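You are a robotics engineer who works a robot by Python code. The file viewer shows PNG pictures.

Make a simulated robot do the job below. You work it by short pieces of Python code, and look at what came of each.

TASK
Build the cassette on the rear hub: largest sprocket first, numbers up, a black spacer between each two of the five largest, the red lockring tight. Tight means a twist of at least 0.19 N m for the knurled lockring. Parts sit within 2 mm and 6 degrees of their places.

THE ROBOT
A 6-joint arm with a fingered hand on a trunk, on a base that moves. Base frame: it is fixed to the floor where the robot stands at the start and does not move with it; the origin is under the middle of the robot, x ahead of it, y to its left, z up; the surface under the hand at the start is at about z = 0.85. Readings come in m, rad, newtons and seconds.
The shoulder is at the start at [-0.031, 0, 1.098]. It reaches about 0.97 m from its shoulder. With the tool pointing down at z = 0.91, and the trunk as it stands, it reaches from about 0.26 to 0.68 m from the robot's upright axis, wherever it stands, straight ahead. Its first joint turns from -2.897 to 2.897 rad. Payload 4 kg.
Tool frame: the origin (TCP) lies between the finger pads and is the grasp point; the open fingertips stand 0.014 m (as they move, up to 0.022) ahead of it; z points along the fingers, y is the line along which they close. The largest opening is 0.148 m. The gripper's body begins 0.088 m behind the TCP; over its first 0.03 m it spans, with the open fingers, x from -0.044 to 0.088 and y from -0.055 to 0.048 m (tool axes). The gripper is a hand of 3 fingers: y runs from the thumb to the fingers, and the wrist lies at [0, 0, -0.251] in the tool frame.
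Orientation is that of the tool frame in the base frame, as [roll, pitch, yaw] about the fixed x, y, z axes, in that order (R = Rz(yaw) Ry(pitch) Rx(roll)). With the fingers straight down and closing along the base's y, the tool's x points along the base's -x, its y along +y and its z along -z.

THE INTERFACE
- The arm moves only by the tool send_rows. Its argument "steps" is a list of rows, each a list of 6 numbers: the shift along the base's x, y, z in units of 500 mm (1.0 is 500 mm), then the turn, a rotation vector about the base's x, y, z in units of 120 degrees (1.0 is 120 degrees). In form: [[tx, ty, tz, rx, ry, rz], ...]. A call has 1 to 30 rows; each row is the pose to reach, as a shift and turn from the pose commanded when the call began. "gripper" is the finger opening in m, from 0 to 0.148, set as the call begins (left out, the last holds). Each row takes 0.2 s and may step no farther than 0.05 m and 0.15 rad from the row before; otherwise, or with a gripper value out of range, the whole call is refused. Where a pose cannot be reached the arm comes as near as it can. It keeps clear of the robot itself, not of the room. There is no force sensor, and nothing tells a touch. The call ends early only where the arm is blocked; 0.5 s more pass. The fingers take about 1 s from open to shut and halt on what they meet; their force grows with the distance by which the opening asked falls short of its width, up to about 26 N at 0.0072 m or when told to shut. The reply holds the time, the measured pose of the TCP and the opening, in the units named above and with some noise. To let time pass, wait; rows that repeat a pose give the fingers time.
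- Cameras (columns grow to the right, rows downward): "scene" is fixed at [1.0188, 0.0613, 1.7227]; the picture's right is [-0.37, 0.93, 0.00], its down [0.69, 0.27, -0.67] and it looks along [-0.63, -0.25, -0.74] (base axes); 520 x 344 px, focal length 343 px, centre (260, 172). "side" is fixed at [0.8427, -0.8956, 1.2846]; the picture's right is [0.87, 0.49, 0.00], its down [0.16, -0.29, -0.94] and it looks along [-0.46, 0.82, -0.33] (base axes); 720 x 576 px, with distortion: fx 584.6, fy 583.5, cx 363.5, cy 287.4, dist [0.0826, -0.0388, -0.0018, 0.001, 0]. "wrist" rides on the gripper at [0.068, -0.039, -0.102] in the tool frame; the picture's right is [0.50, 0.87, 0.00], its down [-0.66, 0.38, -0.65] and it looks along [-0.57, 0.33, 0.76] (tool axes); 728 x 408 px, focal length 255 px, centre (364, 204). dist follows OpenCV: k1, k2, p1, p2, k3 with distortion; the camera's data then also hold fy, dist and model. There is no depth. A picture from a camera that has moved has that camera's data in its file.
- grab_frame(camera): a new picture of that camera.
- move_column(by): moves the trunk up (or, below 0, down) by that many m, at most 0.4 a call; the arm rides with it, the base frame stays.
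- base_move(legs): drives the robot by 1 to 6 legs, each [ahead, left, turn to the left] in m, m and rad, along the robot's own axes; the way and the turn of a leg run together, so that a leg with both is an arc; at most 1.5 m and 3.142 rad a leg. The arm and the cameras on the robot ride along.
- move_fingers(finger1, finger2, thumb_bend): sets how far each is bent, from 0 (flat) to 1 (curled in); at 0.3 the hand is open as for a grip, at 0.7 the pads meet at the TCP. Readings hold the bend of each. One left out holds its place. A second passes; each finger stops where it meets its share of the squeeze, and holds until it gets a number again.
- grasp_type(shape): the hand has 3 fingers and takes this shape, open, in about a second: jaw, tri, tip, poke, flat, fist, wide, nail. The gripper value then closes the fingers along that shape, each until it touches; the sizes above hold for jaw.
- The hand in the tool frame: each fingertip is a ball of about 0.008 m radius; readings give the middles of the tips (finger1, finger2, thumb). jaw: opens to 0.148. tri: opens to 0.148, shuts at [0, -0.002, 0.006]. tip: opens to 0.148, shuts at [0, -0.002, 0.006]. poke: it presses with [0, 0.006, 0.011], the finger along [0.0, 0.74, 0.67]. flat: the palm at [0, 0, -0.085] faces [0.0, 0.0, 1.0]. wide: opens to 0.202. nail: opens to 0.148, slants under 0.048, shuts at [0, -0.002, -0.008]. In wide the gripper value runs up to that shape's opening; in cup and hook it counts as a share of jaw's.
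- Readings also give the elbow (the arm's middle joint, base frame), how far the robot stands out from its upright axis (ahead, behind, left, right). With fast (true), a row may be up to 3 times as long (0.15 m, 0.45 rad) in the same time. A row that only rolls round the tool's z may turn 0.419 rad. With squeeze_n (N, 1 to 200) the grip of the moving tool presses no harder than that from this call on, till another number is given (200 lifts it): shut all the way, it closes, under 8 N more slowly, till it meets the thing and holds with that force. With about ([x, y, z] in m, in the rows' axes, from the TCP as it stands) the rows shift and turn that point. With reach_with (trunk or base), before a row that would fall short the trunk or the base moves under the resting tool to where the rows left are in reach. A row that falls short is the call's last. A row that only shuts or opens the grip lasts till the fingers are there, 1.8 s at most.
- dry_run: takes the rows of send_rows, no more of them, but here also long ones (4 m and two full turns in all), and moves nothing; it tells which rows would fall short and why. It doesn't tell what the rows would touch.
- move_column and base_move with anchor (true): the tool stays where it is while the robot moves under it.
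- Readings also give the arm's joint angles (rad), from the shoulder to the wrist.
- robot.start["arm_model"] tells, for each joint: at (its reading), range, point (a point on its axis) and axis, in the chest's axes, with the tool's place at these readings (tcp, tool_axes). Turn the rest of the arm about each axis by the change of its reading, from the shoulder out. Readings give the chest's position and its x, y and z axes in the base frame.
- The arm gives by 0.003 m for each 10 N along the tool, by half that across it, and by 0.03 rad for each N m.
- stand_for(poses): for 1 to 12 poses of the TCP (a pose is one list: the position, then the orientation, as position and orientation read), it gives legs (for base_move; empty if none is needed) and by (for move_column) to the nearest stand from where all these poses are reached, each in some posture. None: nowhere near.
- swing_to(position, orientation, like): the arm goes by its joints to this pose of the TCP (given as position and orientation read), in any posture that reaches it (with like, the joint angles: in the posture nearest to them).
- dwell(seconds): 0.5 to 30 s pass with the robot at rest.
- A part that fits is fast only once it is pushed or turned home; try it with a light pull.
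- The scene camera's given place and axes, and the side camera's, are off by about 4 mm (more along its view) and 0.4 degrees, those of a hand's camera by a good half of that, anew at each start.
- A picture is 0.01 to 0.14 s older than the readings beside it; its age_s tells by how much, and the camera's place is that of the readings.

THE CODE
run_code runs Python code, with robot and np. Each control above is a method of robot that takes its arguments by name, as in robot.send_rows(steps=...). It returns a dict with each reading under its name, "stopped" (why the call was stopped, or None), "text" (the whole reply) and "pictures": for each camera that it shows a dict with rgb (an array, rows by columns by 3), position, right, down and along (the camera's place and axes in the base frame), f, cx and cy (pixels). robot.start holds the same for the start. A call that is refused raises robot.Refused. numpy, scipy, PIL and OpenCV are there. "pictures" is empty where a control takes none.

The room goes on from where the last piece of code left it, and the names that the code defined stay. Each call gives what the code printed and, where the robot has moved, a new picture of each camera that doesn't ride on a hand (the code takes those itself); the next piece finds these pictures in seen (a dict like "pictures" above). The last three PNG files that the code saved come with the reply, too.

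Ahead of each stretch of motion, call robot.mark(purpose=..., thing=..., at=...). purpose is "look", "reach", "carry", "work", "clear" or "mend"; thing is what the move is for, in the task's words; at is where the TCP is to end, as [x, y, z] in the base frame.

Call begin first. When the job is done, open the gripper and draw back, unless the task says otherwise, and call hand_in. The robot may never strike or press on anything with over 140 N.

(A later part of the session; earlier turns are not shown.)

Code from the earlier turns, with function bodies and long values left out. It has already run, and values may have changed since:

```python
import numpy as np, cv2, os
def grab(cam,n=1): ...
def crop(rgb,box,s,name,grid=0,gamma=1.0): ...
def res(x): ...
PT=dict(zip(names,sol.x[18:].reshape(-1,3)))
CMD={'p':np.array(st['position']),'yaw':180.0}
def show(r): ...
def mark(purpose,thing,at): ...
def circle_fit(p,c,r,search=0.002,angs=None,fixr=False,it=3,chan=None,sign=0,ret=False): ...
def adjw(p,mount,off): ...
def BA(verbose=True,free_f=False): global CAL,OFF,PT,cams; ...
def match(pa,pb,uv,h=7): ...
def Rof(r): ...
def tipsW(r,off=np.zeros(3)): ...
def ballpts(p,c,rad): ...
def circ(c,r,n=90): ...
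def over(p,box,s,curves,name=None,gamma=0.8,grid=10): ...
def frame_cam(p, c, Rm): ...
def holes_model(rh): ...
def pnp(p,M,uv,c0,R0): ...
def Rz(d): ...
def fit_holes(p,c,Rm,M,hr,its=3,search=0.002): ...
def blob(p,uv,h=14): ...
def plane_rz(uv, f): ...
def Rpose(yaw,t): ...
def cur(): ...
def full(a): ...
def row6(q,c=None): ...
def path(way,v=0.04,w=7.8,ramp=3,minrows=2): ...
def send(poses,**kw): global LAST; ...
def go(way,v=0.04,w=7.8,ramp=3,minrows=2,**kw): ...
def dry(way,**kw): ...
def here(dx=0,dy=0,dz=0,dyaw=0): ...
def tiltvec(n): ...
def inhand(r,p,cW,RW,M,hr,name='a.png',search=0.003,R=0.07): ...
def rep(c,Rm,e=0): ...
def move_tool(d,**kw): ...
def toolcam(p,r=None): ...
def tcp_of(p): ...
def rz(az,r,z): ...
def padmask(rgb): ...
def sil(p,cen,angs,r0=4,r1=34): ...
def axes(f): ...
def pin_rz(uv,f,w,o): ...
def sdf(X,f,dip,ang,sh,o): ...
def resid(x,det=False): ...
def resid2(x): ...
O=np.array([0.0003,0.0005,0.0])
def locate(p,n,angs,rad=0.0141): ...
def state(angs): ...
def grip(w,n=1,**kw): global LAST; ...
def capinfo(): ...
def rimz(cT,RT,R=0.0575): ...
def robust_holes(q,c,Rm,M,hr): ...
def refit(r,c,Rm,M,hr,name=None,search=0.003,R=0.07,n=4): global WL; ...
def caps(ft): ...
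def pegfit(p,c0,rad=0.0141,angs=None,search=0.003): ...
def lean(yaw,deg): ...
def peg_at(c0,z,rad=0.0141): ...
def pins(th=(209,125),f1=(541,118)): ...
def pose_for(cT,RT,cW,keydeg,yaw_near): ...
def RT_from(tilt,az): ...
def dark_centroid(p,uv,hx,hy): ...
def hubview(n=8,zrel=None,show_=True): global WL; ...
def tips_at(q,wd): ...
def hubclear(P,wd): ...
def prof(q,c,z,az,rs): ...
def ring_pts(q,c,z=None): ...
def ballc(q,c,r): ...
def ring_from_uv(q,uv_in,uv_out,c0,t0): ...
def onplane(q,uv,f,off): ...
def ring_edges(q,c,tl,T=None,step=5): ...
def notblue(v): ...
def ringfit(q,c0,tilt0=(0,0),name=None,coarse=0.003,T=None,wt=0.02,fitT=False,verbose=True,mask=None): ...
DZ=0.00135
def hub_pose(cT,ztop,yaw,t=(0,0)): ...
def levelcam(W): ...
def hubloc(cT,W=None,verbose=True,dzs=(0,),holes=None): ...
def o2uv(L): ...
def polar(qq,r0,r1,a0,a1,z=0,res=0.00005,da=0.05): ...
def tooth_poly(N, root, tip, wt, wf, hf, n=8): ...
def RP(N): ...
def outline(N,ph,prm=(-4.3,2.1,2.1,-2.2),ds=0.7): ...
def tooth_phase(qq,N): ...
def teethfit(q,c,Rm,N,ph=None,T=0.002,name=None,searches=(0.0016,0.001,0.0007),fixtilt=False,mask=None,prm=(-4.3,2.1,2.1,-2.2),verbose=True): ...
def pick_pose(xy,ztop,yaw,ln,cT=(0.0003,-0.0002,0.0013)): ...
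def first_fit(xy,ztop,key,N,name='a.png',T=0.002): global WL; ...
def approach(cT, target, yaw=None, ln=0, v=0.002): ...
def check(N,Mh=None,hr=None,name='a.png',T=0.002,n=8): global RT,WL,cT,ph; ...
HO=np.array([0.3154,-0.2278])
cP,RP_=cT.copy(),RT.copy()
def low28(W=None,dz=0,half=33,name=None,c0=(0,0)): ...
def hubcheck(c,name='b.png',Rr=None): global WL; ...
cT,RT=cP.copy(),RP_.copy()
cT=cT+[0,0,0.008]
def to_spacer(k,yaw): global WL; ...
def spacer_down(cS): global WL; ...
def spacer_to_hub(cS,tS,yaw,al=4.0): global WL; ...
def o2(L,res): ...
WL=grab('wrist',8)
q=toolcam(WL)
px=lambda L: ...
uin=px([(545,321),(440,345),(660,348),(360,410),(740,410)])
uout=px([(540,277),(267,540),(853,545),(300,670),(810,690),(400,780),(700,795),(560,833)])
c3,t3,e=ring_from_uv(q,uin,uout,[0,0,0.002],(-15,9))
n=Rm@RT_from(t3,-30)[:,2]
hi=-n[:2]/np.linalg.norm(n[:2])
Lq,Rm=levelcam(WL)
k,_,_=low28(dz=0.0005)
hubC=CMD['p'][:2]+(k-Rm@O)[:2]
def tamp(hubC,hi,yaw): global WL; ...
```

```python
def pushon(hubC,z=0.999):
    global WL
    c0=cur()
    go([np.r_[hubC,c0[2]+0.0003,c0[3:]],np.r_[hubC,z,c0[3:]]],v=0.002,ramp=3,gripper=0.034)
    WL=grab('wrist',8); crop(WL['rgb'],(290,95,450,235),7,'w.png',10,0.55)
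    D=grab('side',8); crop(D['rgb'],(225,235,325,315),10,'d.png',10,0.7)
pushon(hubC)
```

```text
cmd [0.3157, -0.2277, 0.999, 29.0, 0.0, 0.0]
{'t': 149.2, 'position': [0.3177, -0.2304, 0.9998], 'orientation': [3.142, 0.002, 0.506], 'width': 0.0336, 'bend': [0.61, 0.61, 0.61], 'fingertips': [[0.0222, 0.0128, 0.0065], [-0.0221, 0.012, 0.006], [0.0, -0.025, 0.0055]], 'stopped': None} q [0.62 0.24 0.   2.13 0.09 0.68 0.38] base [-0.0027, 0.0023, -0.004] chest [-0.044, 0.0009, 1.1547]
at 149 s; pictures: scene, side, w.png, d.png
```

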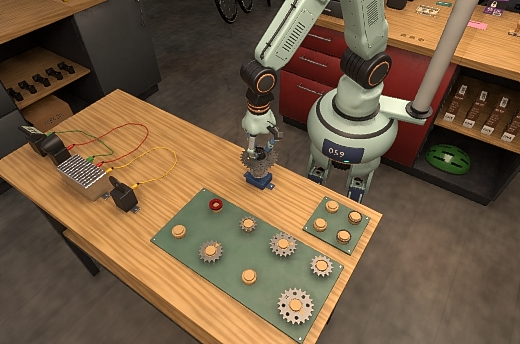

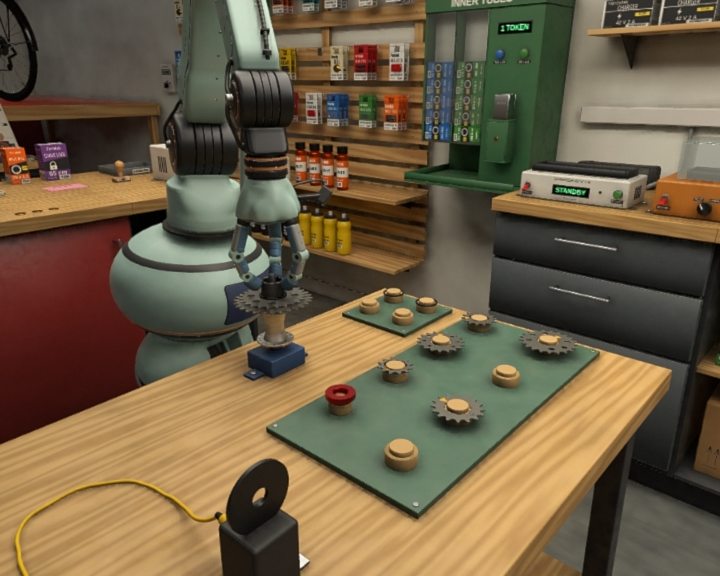

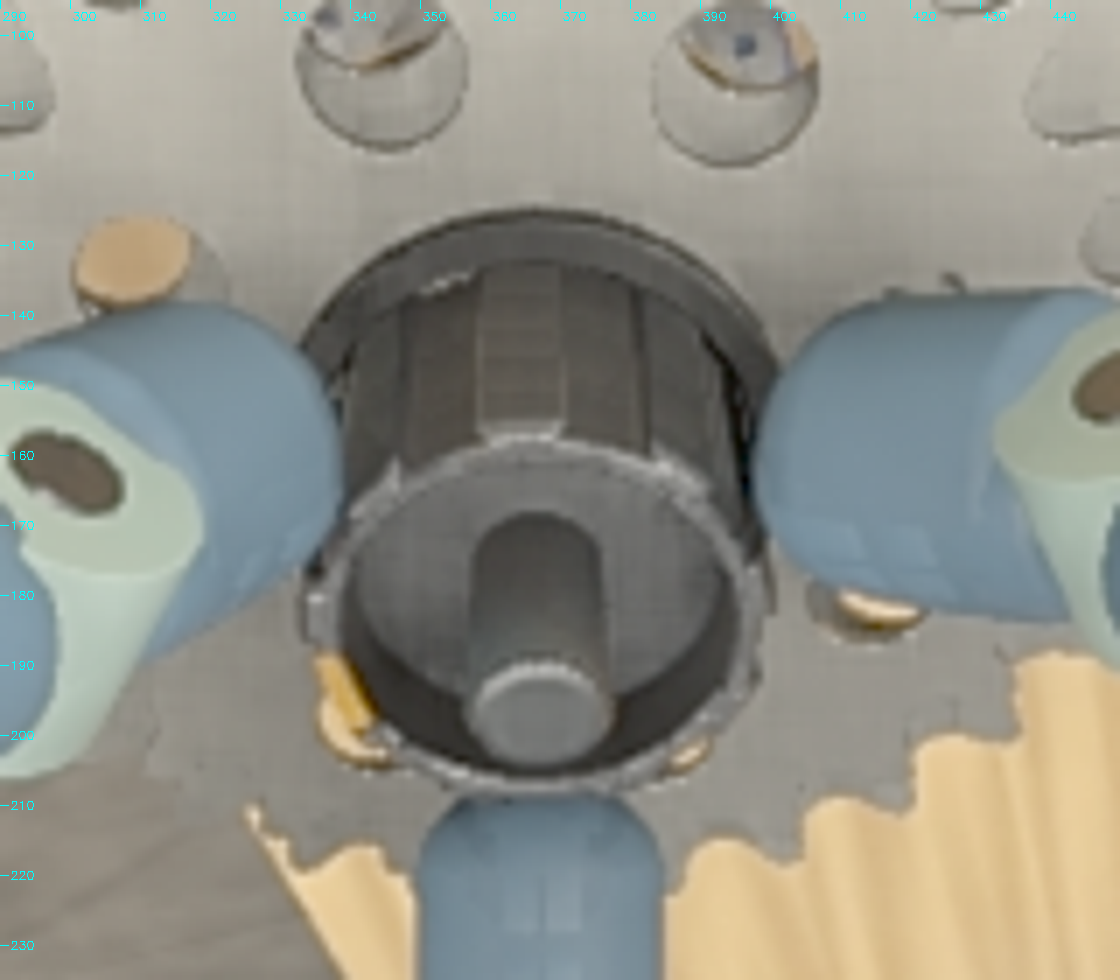

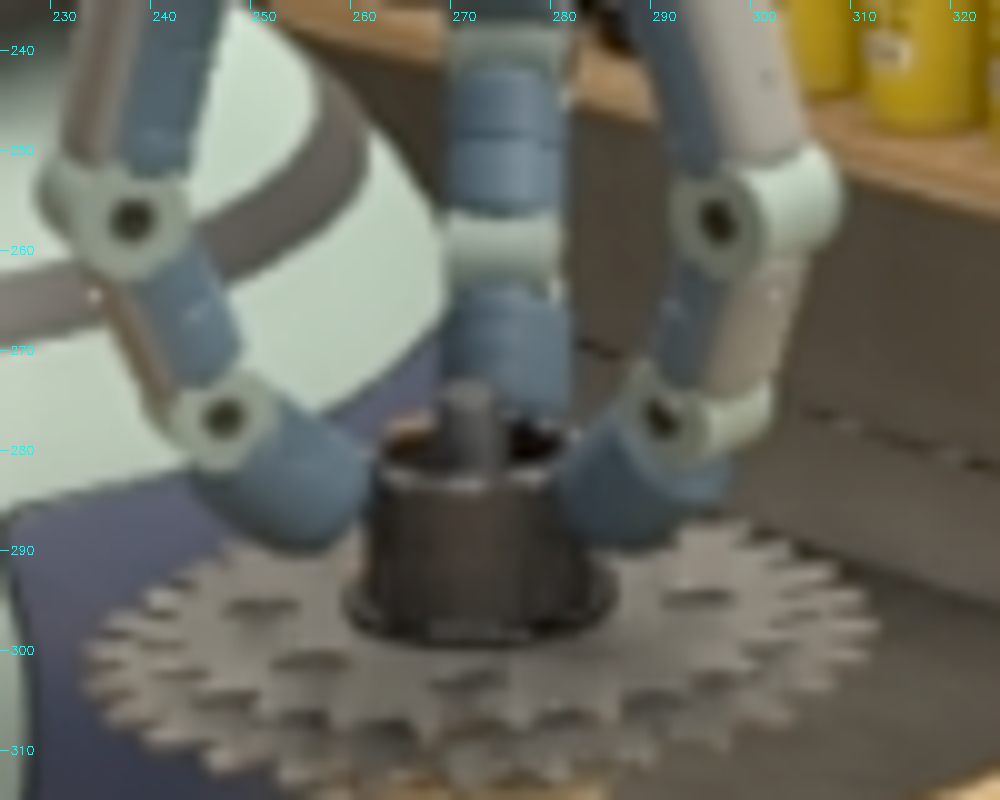

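```python
def to_sprocket(k,N,key,yaw,ztop=0.8784,T=0.002,ln=0,pre=0.0105,zc=0.0015):
    tg=pick_pose(PT[k],ztop,yaw,ln,(0.0003,-0.0002,zc)); mark('reach','%dT sprocket'%N,tg)
    hv=tg+[0,0,0.005,0,0,0]; c0=cur(); mid=0.55*c0+0.45*hv
    way=[(c0[0],c0[1],1.06,c0[3],0,0),(mid[0],mid[1],1.04,mid[3],0,0),(hv[0],hv[1],0.97,*hv[3:]),hv]
    P=path(way); txt=robot.dry_run(steps=[row6(q) for q in P[:30]])['text'].split('\n')[0]; print(len(P),txt,hubclear(np.r_[[cur()],P],0.06))
    if 'every row is in reach' not in txt: return None
    go(way,gripper=round(2*RP(N)+pre,4),squeeze_n=10)
    return first_fit(PT[k],ztop,key,N,T=T)
def holes_report(rh,hr):
    qq=frame_cam(toolcam(WL),cT,RT); A=[];R_=[]
    for m in holes_model(rh):
        c_,r_,e=circle_fit(qq,m,hr,0.0015); a=(np.degrees(np.arctan2(c_[1],c_[0])-np.arctan2(m[1],m[0]))+180)%360-180
        print(round(np.linalg.norm(c_[:2])*1000,2),round(a,2),round(r_*1000,2),round(e,2)); A.append(a); R_.append(np.linalg.norm(c_[:2]))
    print('peg',circle_fit(qq,[0,0,0.0036],0.0141,0.002,chan=[1,0,-1],sign=-1)); return np.mean(A),np.mean(R_)
out=to_sprocket('p21',21,65,-21.4)
if out: cT,RT,ph=out; print(holes_report(0.0299,0.0046))
```

```text
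16 every row is in reach 11.2
cmd [0.6787, 0.0157, 0.8862, -21.4, 0.0, 0.0]
{'t': 152.8, 'position': [0.6813, 0.0154, 0.8865], 'orientation': [3.139, -0.001, -0.375], 'width': 0.0945, 'bend': [0.44, 0.44, 0.45], 'fingertips': [[0.0486, 0.028, 0.0058], [-0.0483, 0.0276, 0.0056], [0.0, -0.0543, 0.0059]], 'stopped': None} q [-0.02  1.12  0.    0.77 -0.01  1.15  1.97] base [-0.0027, 0.0023, -0.004] chest [-0.0438, 0.0009, 1.1547]
in tool: centre mm [ 0.28 -0.23  6.5 ] tilt deg [-0.17 -0.23] key az -86.35 err 0
in tool: centre mm [ 0.75 -0.5   6.4 ] tilt deg [ 0.07 -0.15] key az -86.35 err 0.1
   phase 5.59 n 360
29.62 1.68 4.79 0.06
29.49 1.87 4.83 0.1
29.51 2.08 4.76 0.07
29.69 2.27 4.76 0.05
29.79 2.17 4.81 0.05
29.78 1.91 4.8 0.05
peg (array([ 0.00005714, -0.00011129,  0.0036    ]), np.float64(0.01402759200990254), 0.09414380848636085)
(np.float64(1.9980744001687185), np.float64(0.029647582761062954))
at 153 s; pictures: scene, side, a.png
```

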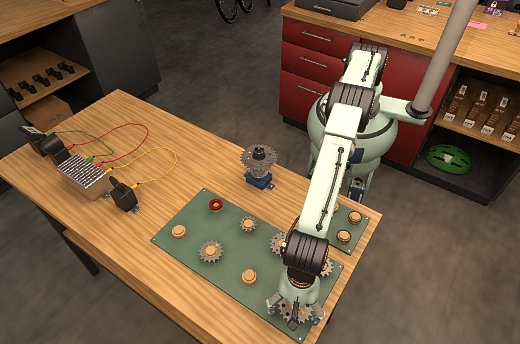

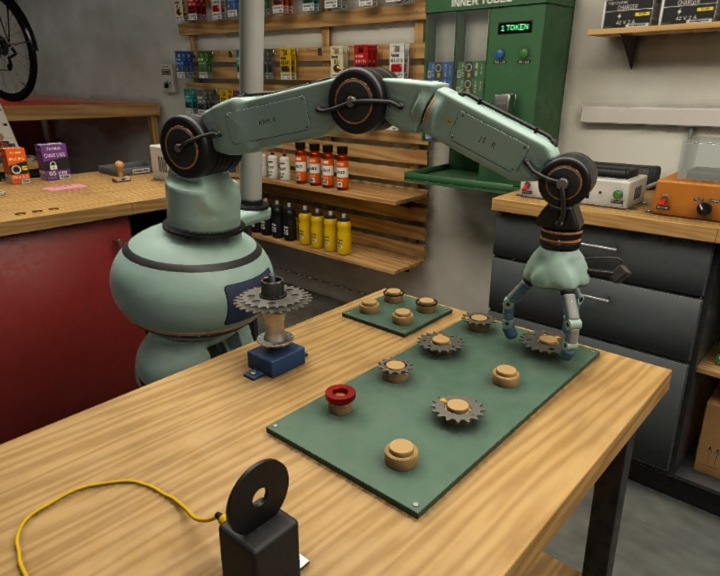

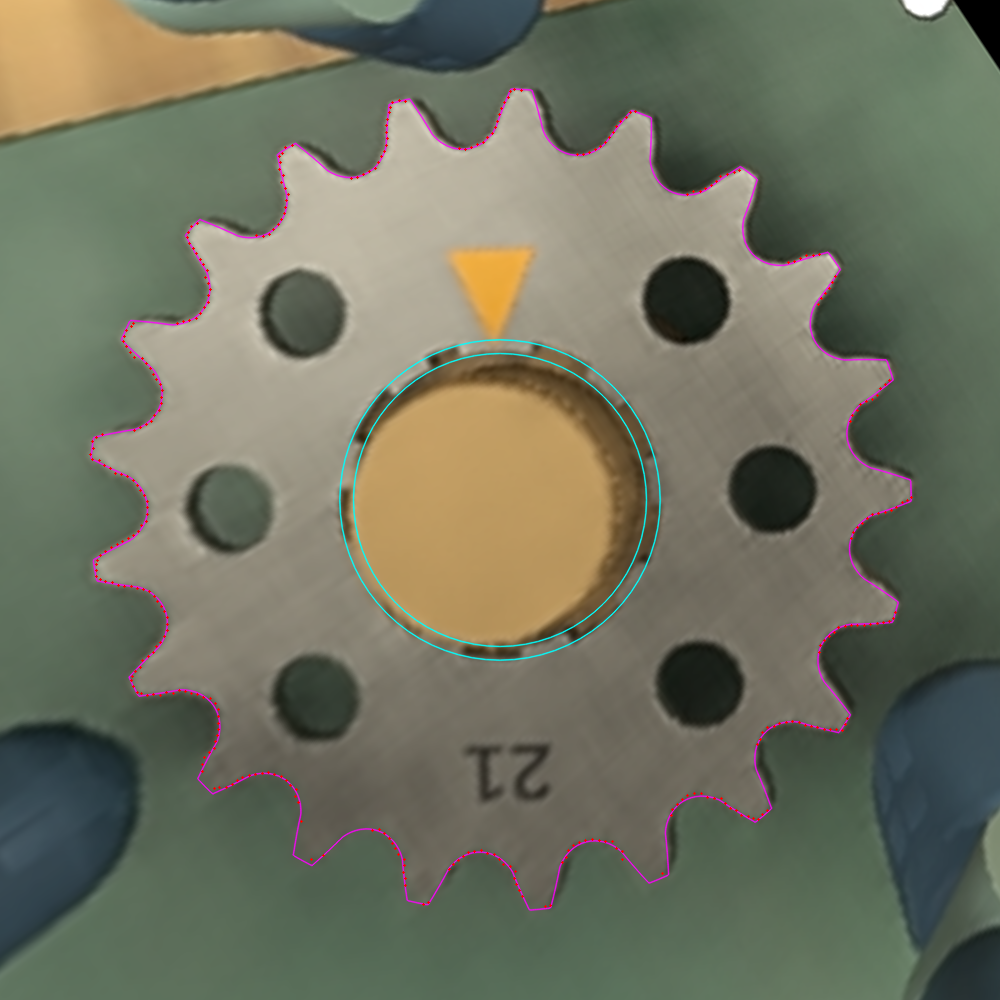

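```python
def gap_phase(N): return -5+180/N
def sprocket_down(N,ztop=0.0015,ln=0.3,yaw=None,T=0.002):
    global cT,RT,ph,WL
    RT=RT@Rz(ph-gap_phase(N)); ph=gap_phase(N)
    Rw=Rpose(CMD['yaw'],CMD['t']).as_matrix()@RT; key=np.degrees(np.arctan2(Rw[1,0],Rw[0,0]))
    if yaw is None:
        P=360/N; yaw=key+ph-90; yaw+=P*np.round((CMD['yaw']-yaw)/P)
    print('key',round(key,2),'yaw',round(yaw,2))
    tgt=np.array([0.0003,-0.0002,ztop]); dR=approach(cT,tgt,yaw,ln); cT=tgt; RT=dR@RT
    check(N,T=T)
sprocket_down(21)
```

```text
key 66.97 yaw -19.46
cmd [0.6793, 0.0158, 0.8814, -19.4612, -0.2829, 0.1]
{'t': 153.9, 'position': [0.6818, 0.0167, 0.8818], 'orientation': [3.137, -0.002, -0.343], 'width': 0.0945, 'bend': [0.44, 0.44, 0.45], 'fingertips': [[0.0486, 0.028, 0.0058], [-0.0483, 0.0276, 0.0056], [0.0, -0.0543, 0.0059]], 'stopped': None} q [-0.02  1.13  0.    0.76 -0.01  1.15  1.94] base [-0.0027, 0.0023, -0.004] chest [-0.0439, 0.0009, 1.1547]
in tool: centre mm [0.17 0.18 2.2 ] tilt deg [ 0.02 -0.15] key az -86.43 err 0.1
   phase 3.71 n 358
   rim z [2.2 2.3 2.1]
at 154 s; pictures: scene, side, a.png
```

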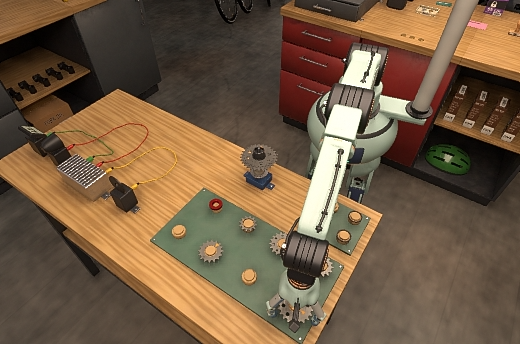

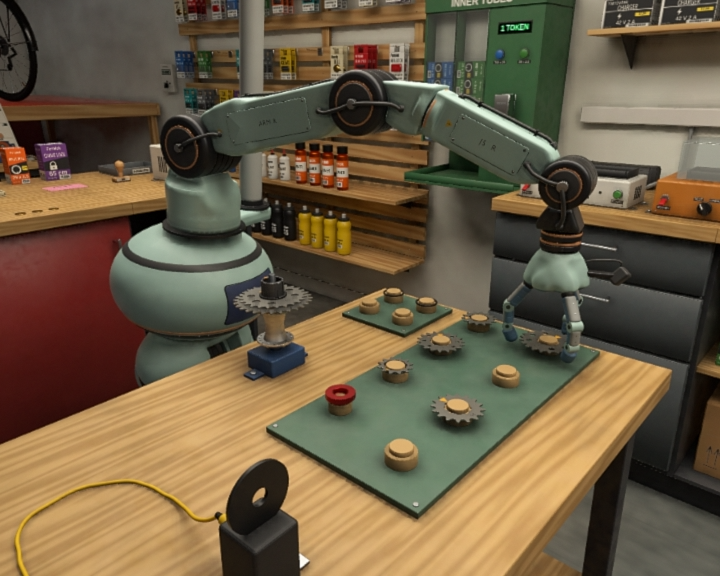

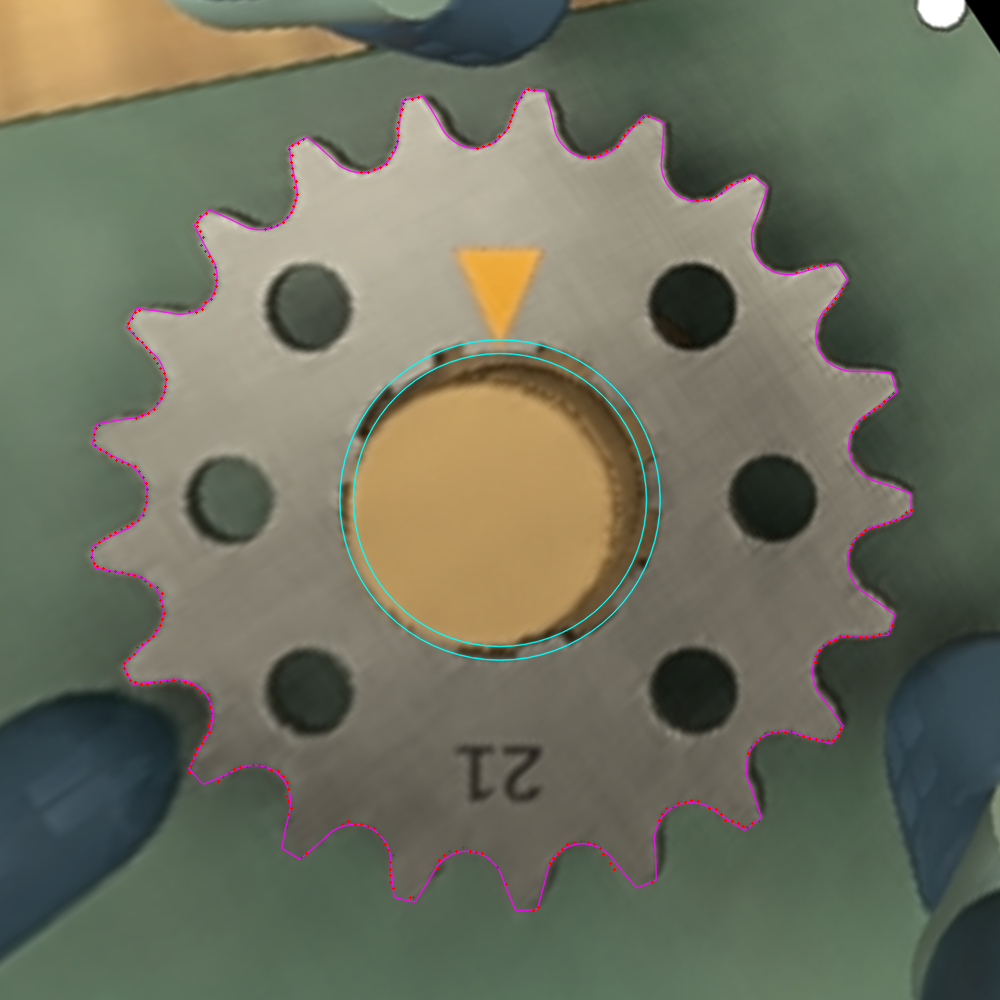

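```python
def close_and_lift(N,lo=1.0,hi=1.95,T=0.002):
    z=rimz(cT,RT,RP(N))
    if not (lo<=z[0]<=hi and lo<=z[1]<=hi): print('height off',z); return False
    grip(round(2*RP(N)-0.009,4),squeeze_n=7); check(N,T=T); z2=rimz(cT,RT,RP(N))
    if np.abs(z2-z).max()>0.8: print('slipped',z2); return False
    mark('carry','%dT sprocket'%N,[0.3153,-0.2279,0.99])
    go([here(dz=0.003)],v=0.001,minrows=4,squeeze_n=200); check(N,T=T); return True
go([here(dz=-0.0006)],v=0.001,ramp=1,minrows=1); cT=cT-[0,0,0.0006]; check(21)
close_and_lift(21)
```

```text
cmd [0.6793, 0.0158, 0.8808, -19.4612, -0.2829, 0.1]
{'t': 154.4, 'position': [0.6817, 0.0152, 0.8805], 'orientation': [3.137, 0.0, -0.345], 'width': 0.0945, 'bend': [0.44, 0.44, 0.45], 'fingertips': [[0.0486, 0.028, 0.0058], [-0.0483, 0.0276, 0.0056], [0.0, -0.0543, 0.0059]], 'stopped': None} q [-0.02  1.14  0.    0.76 -0.01  1.15  1.94] base [-0.0027, 0.0023, -0.004] chest [-0.0439, 0.0009, 1.1547]
in tool: centre mm [0.32 0.14 1.1 ] tilt deg [ 0.07 -0.24] key az -86.56 err 0.11
   phase 3.58 n 352
   rim z [1.1 1.2 0.9]
{'t': 155.5, 'position': [0.6817, 0.0152, 0.8804], 'orientation': [3.137, 0.0, -0.345], 'width': 0.0834, 'bend': [0.48, 0.47, 0.47], 'fingertips': [[0.0431, 0.0252, 0.0058], [-0.0429, 0.0248, 0.0068], [-0.0005, -0.0499, 0.0056]], 'stopped': None} q [-0.02  1.14  0.    0.76 -0.01  1.15  1.94] base [-0.0027, 0.0023, -0.004] chest [-0.0439, 0.0009, 1.1547]
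in tool: centre mm [0.17 0.03 1.06] tilt deg [ 0.02 -0.3 ] key az -86.57 err 0.12
   phase 4.12 n 312
   rim z [1.2 1.2 0.8]
cmd [0.6793, 0.0158, 0.8838, -19.4612, -0.2829, 0.1]
{'t': 156.8, 'position': [0.6823, 0.0146, 0.8829], 'orientation': [3.137, 0.0, -0.345], 'width': 0.0815, 'bend': [0.48, 0.48, 0.47], 'fingertips': [[0.0423, 0.0236, 0.0062], [-0.0421, 0.0233, 0.0053], [-0.0004, -0.0491, 0.0061]], 'stopped': None} q [-0.02  1.13  0.    0.76 -0.01  1.15  1.94] base [-0.0027, 0.0023, -0.004] chest [-0.0439, 0.0009, 1.1547]
in tool: centre mm [ 0.37 -0.08  0.74] tilt deg [ 0.02 -0.15] key az -87.11 err 0.11
   phase 4.1 n 297
   rim z [0.8 0.8 0.6]
at 157 s; pictures: scene, side, a.png
```

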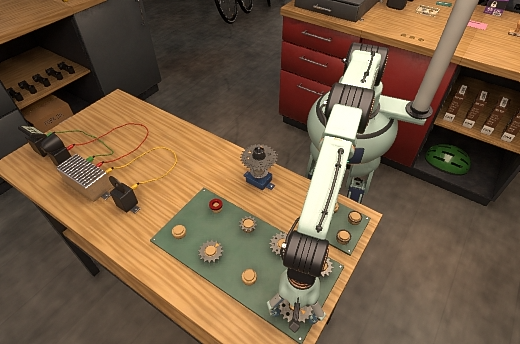

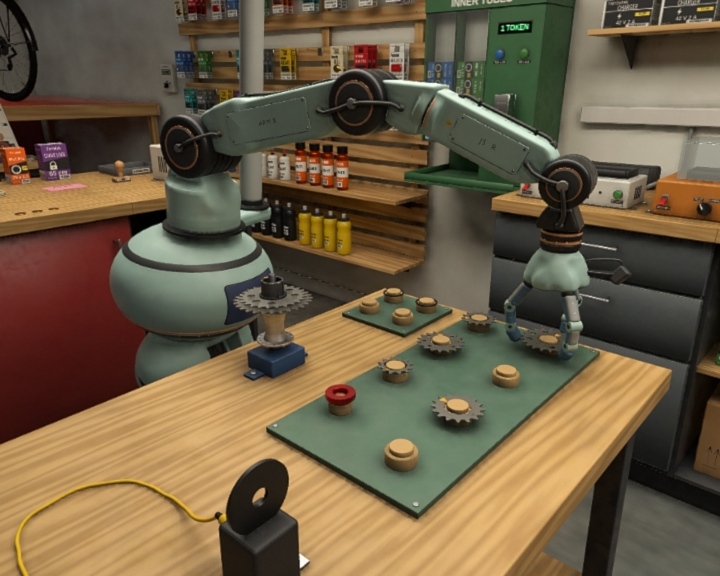

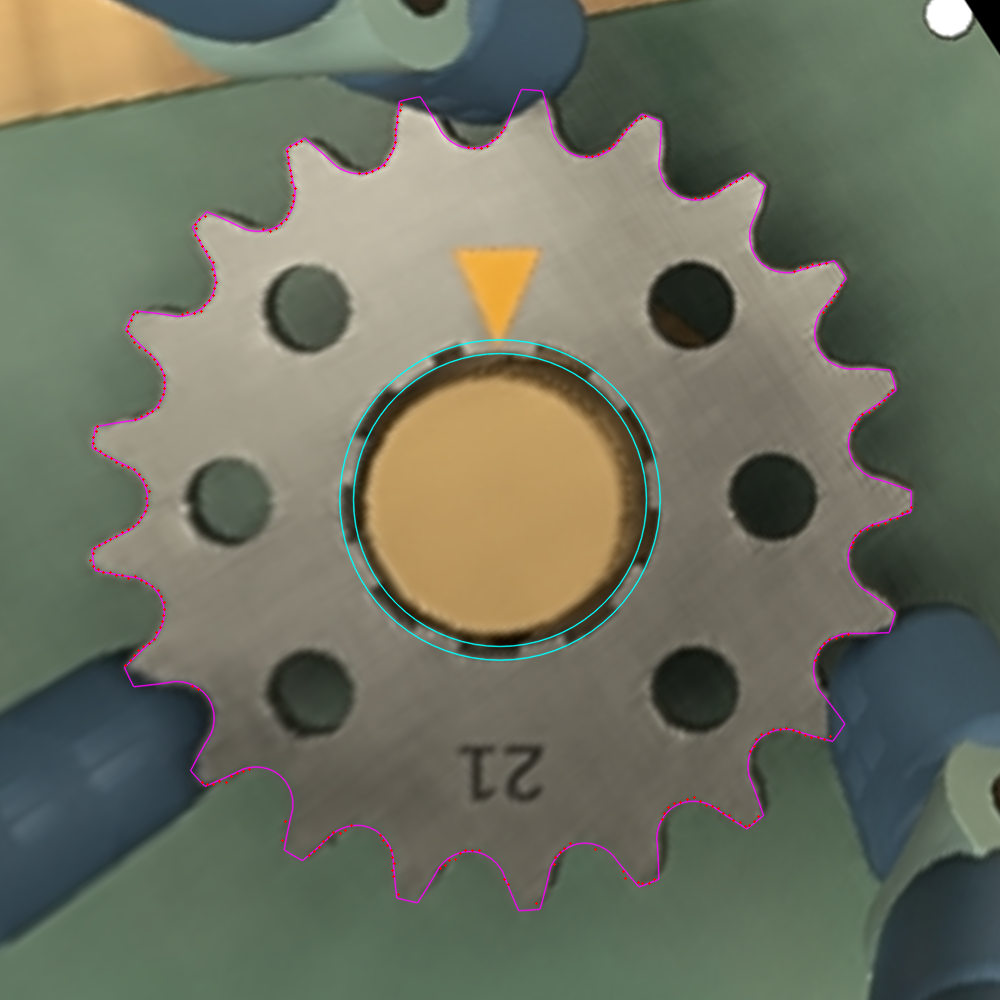

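```python
Wa=WL; M21=holes_model(0.02965)
c2,R2,e=fit_holes(toolcam(WL),cT,RT,M21,0.0048,search=0.0015); rep(c2,R2,e)
r=robot.dwell(seconds=2); show(r); check(21,M21,0.0048)
d=np.clip(128+4*(WL['rgb'].astype(float)-Wa['rgb']),0,255).astype(np.uint8); crop(d,(220,60,520,280),3.5,'w.png',0,1);
```

```text
in tool: centre mm [ 0.59 -0.19  0.59] tilt deg [-0.01 -0.14] key az -87.62 err 0.03
{'t': 158.8, 'position': [0.6823, 0.0146, 0.8829], 'orientation': [3.137, 0.0, -0.345], 'width': 0.0815, 'bend': [0.48, 0.48, 0.47], 'fingertips': [[0.0423, 0.0236, 0.0062], [-0.0421, 0.0233, 0.0053], [-0.0004, -0.0491, 0.0061]], 'stopped': None} q [-0.02  1.13  0.    0.76 -0.01  1.15  1.94] base [-0.0027, 0.0023, -0.004] chest [-0.0439, 0.0009, 1.1547]
in tool: centre mm [ 0.35 -0.08  0.76] tilt deg [ 0.03 -0.2 ] key az -87.64 err 0.11
   phase 3.54 n 299
   rim z [0.8 0.9 0.6]
in tool: centre mm [ 0.59 -0.19  0.59] tilt deg [-0.01 -0.14] key az -87.62 err 0.03
   rim z [0.6 0.6 0.5]
at 159 s; pictures: scene, side, a.png, w.png
```

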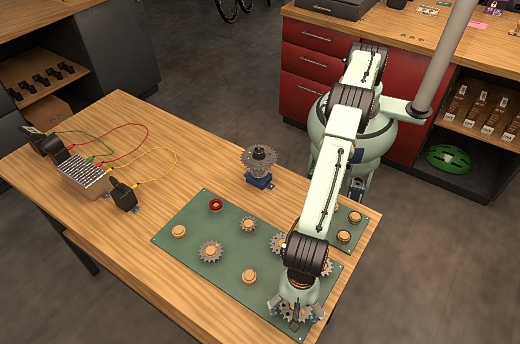

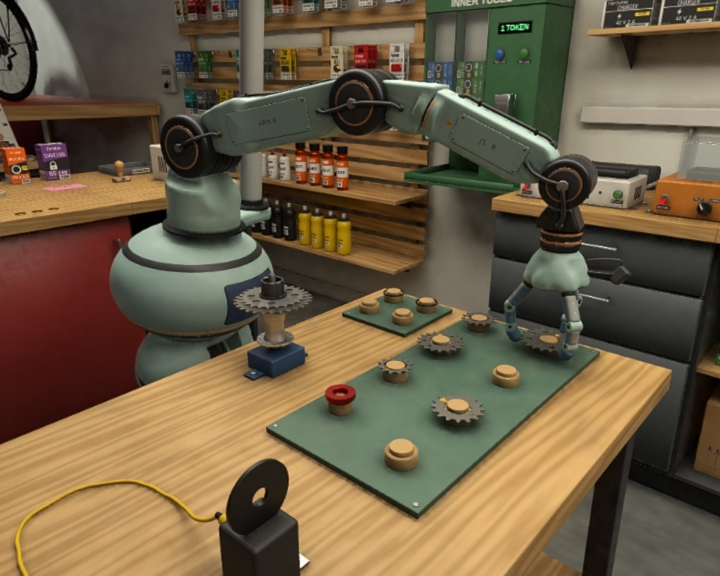

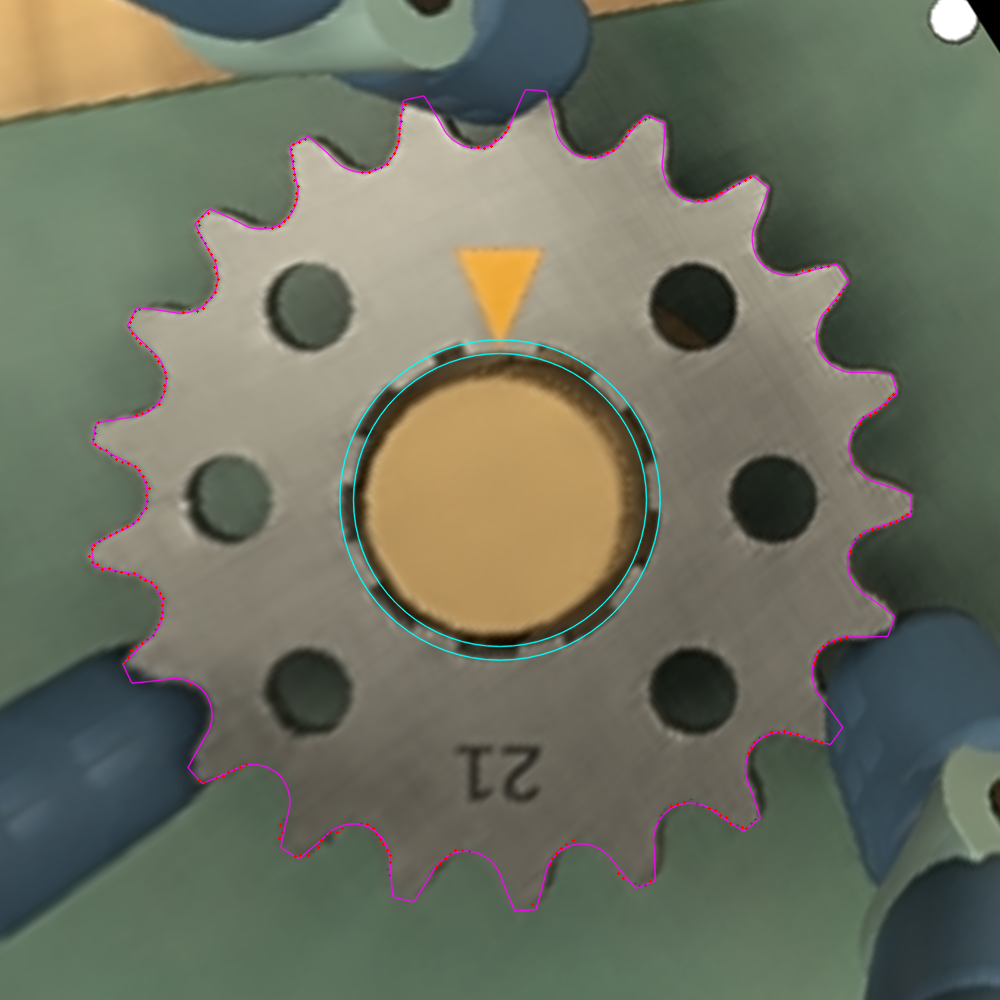

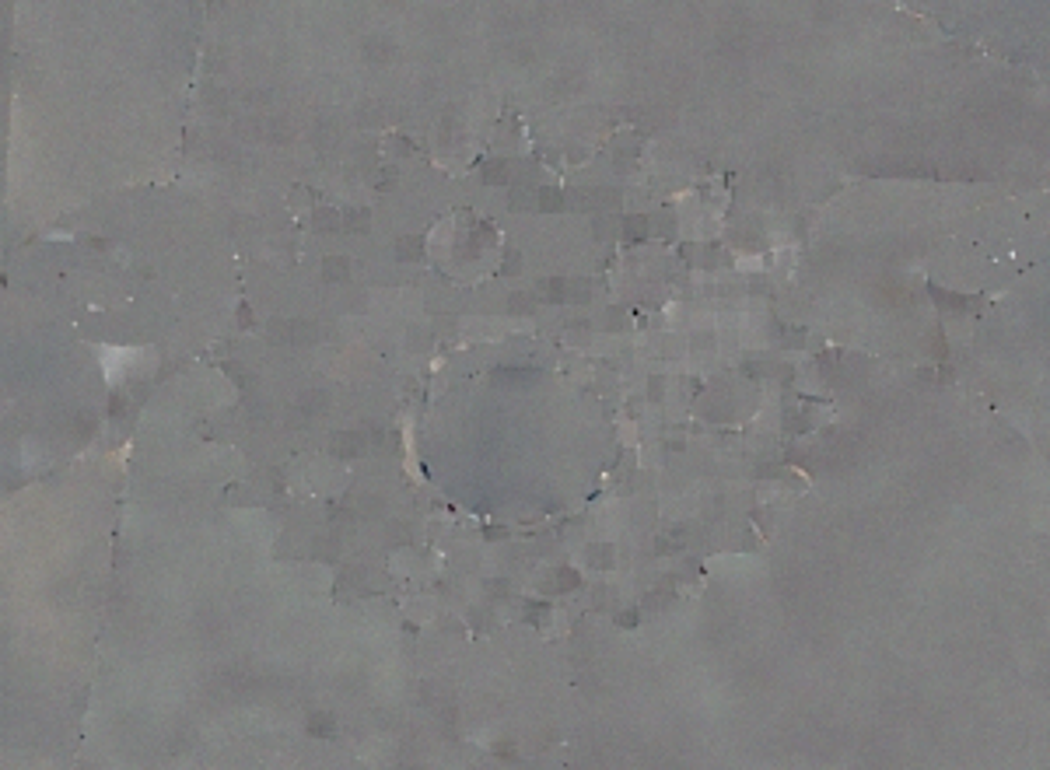

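```python
def sprocket_to_hub(N,yaw_near,ztop=1.0015,T=0.002):
    global cP,RP_,cT,RT
    cP,RP_=cT.copy(),RT.copy()
    tg=pose_for(cT-O,RT,np.r_[HO,ztop+DZ],168.3,yaw_near); c0=cur(); mid=0.5*(c0+tg); print(np.round(tg,4))
    way=[(c0[0],c0[1],0.96,*c0[3:]),(mid[0],mid[1],1.04,*mid[3:]),(tg[0],tg[1],max(1.06,ztop+0.055),*tg[3:]),tg]
    P=path(way,v=0.03); txt=robot.dry_run(steps=[row6(q) for q in P[:30]])['text'].split('\n')[0]; print(len(P),txt)
    if 'every row is in reach' not in txt: return
    go(way,v=0.03); check(N,T=T); cT,RT=cP.copy(),RP_.copy()
    Lq,Rm=levelcam(WL); print('key',round(np.degrees(np.arctan2(*(Rm@RP_)[[1,0],0])),2),'tilt',np.round(np.degrees((Rm@RP_)[:2,2]),2))
    return hubcheck(cP,Rr=RP_)
o=sprocket_to_hub(21,82)
```

```text
[ 0.316  -0.2279  1.0036 80.6917 -0.066  -0.1908]
21 every row is in reach
cmd [0.316, -0.2279, 1.0036, 80.6917, -0.066, -0.1908]
{'t': 163.5, 'position': [0.317, -0.2285, 1.0037], 'orientation': [3.137, -0.001, 1.408], 'width': 0.0814, 'bend': [0.48, 0.48, 0.47], 'fingertips': [[0.0423, 0.0236, 0.0062], [-0.0428, 0.0234, 0.0058], [-0.0004, -0.0491, 0.0061]], 'stopped': None} q [ 0.62  0.24  0.    2.13  0.09  0.69 -0.53] base [-0.0027, 0.0023, -0.004] chest [-0.044, 0.0009, 1.1547]
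in tool: centre mm [ 0.62 -0.1   0.55] tilt deg [ 0.16 -0.2 ] key az -87.61 err 0.12
   phase 3.7 n 329
   rim z [0.5 0.7 0.4]
key 168.37 tilt [0.06 0.09]
dz 0 rel. part: axle [-0.07 -0.43] 4.56 0.13 rim [-0.11 -0.18] 14.33 0.1 holes  part top z 1.0015
dz 0.001 rel. part: axle [-0.36  0.3 ] 4.51 0.13 rim [-0.38  0.49] 14.19 0.1 holes  part top z 1.0005
28T rel. [-0.46  0.32] 0.13 82 tcp [ 0.3175 -0.2305  1.0022]
at 164 s; pictures: scene, side, a.png, b.png
```

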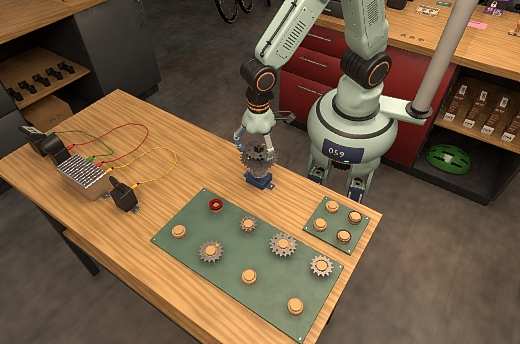

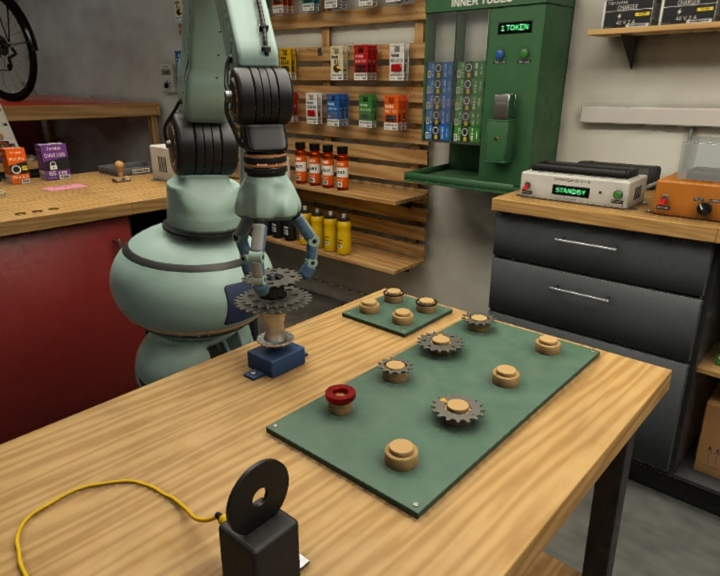

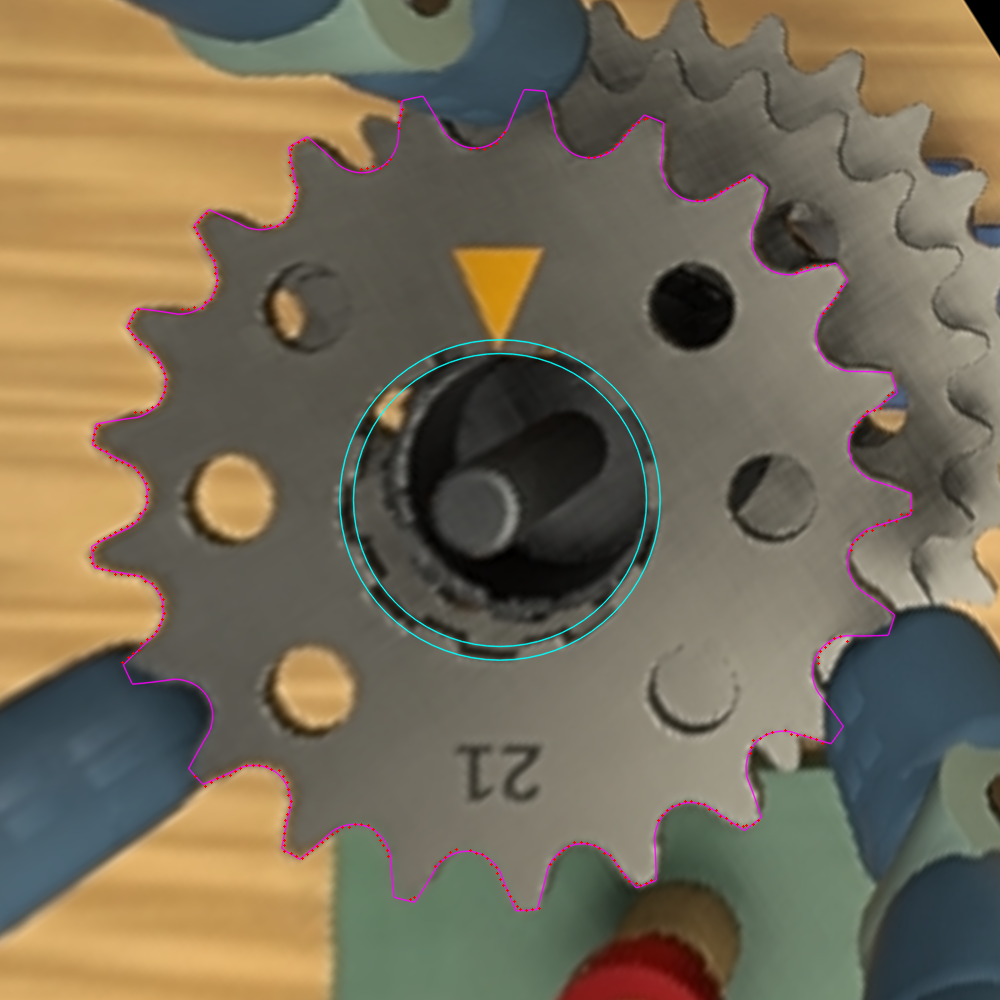

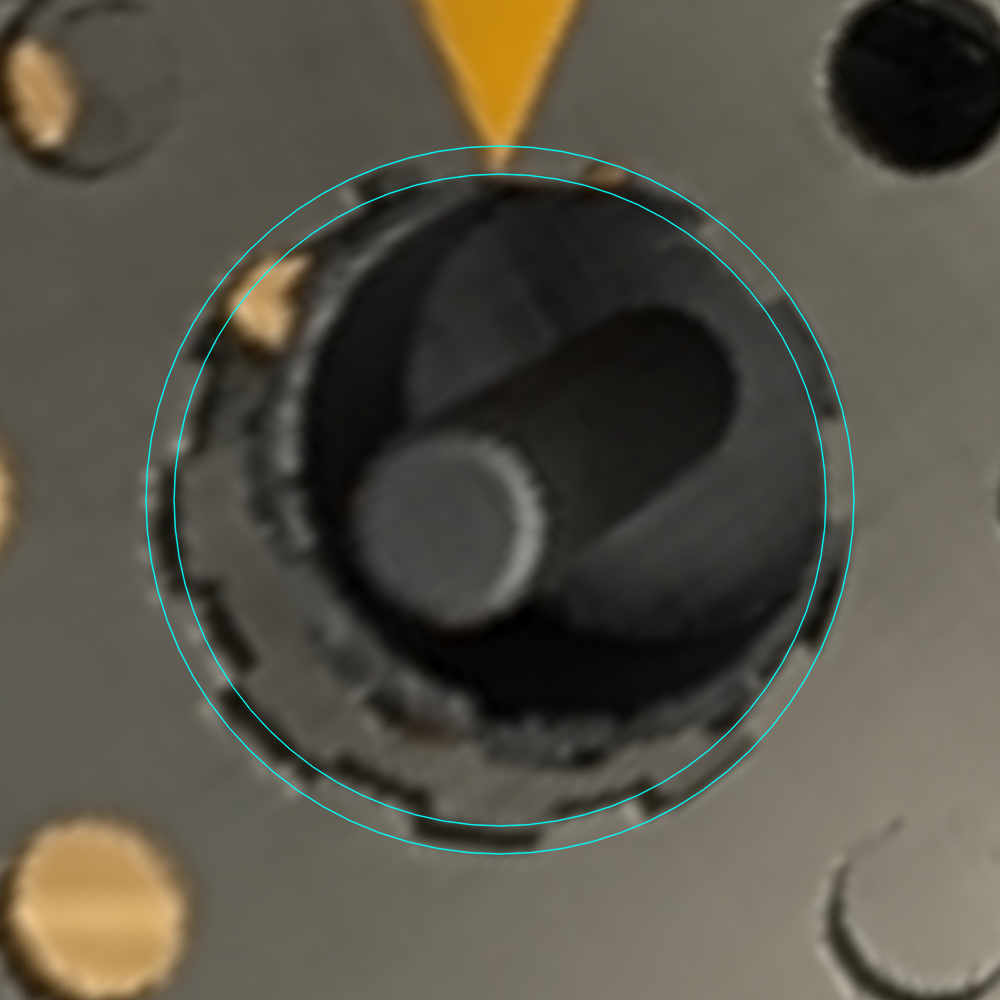

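```python
go([here(-0.00075,0.0003,-0.0008),here(-0.00075,0.0003,-0.0024)],v=0.001,ramp=2)
o=hubcheck(cP,Rr=RP_)
```

```text
cmd [0.3152, -0.2276, 1.0012, 80.6917, -0.066, -0.1908]
{'t': 164.5, 'position': [0.3179, -0.2272, 1.0028], 'orientation': [3.137, -0.001, 1.408], 'width': 0.0814, 'bend': [0.48, 0.48, 0.47], 'fingertips': [[0.0423, 0.0236, 0.0062], [-0.0428, 0.0234, 0.0058], [-0.0004, -0.0491, 0.0061]], 'stopped': None} q [ 0.62  0.24  0.    2.14  0.09  0.69 -0.53] base [-0.0027, 0.0023, -0.004] chest [-0.044, 0.0009, 1.1547]
dz 0 rel. part: axle [ 0.8  -0.33] 4.53 0.13 rim [ 0.73 -0.04] 14.26 0.1 holes  part top z 0.9991
dz 0.001 rel. part: axle [0.49 0.42] 4.48 0.13 rim [0.45 0.64] 14.12 0.09 holes  part top z 0.9981
28T rel. [0.58 0.04] 0.1 78 tcp [ 0.3157 -0.2277  1.0013]
at 165 s; pictures: scene, side, b.png
```

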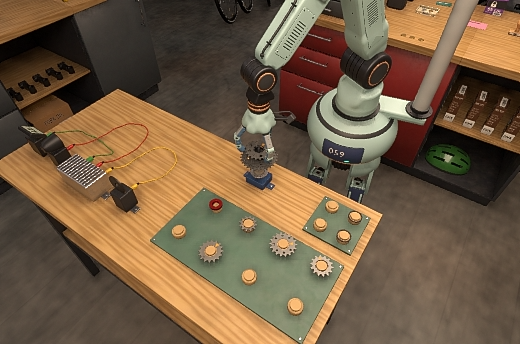

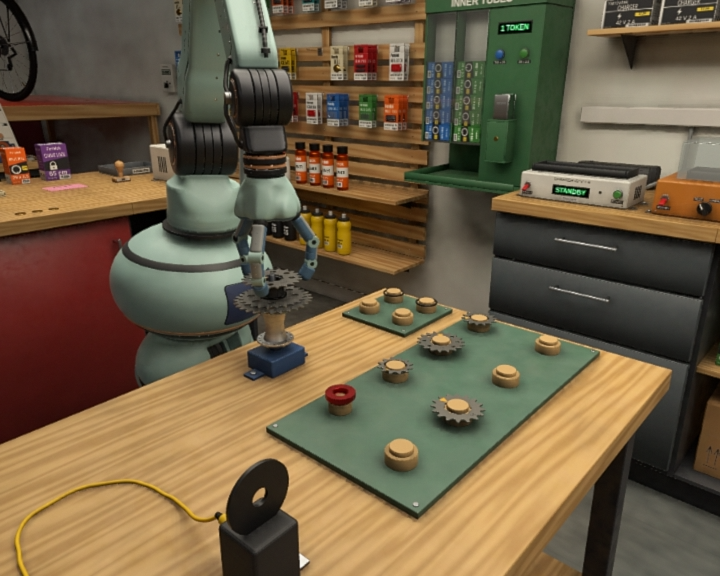

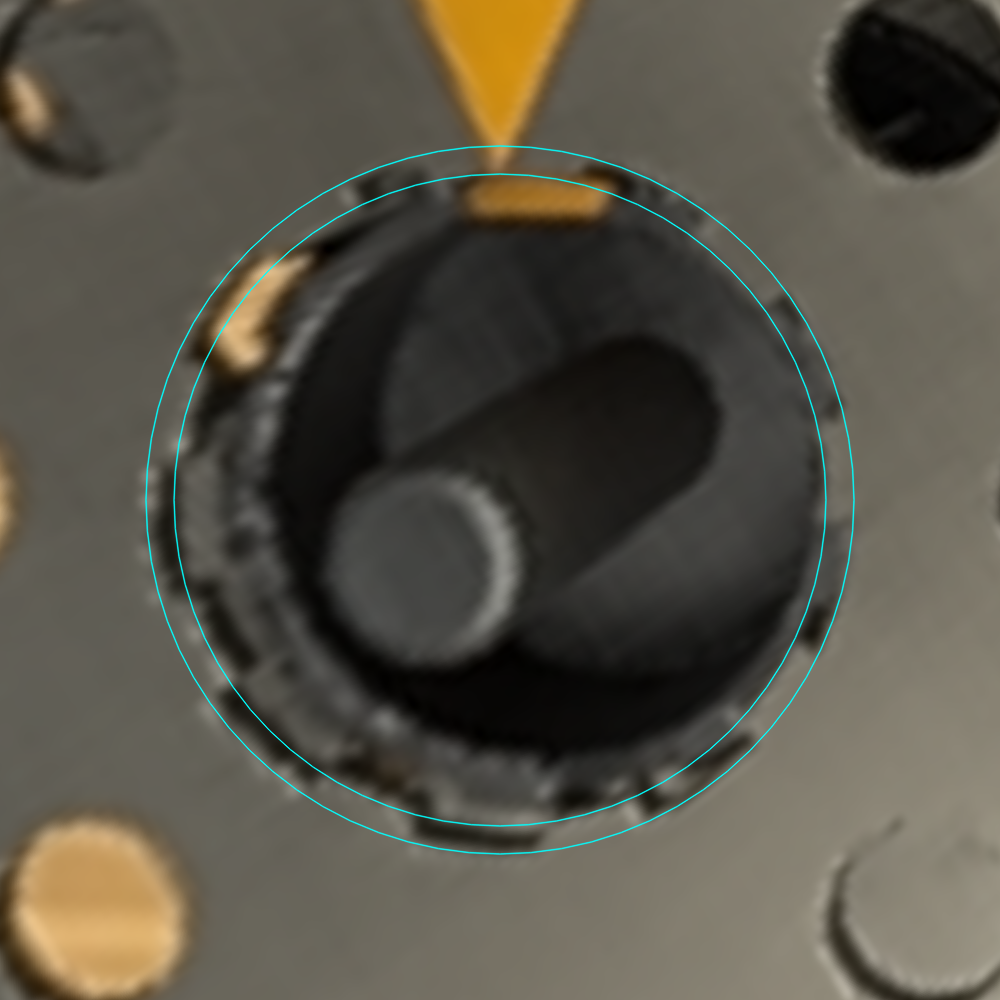

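```python
go([here(0.00045,-0.00005,-0.0008)],v=0.0004,ramp=1)
o=hubcheck(cP,Rr=RP_)
```

```text
cmd [0.3157, -0.2277, 1.0004, 80.6917, -0.066, -0.1908]
{'t': 165.5, 'position': [0.3178, -0.2281, 1.0008], 'orientation': [3.137, -0.001, 1.408], 'width': 0.0817, 'bend': [0.48, 0.48, 0.47], 'fingertips': [[0.0423, 0.0236, 0.0062], [-0.0428, 0.0234, 0.0058], [-0.0004, -0.0491, 0.0061]], 'stopped': None} q [ 0.62  0.24  0.    2.14  0.09  0.68 -0.52] base [-0.0027, 0.0023, -0.004] chest [-0.0439, 0.0009, 1.1547]
dz 0 rel. part: axle [ 0.2  -0.77] 4.53 0.15 rim [ 0.27 -0.5 ] 14.28 0.09 holes  part top z 0.9983
dz 0.001 rel. part: axle [-0.1  -0.02] 4.49 0.15 rim [-0.01  0.19] 14.15 0.09 holes  part top z 0.9973
28T rel. [-0.02 -0.2 ] 0.12 77 tcp [ 0.3173 -0.2274  0.9993]
at 166 s; pictures: scene, side, b.png
```

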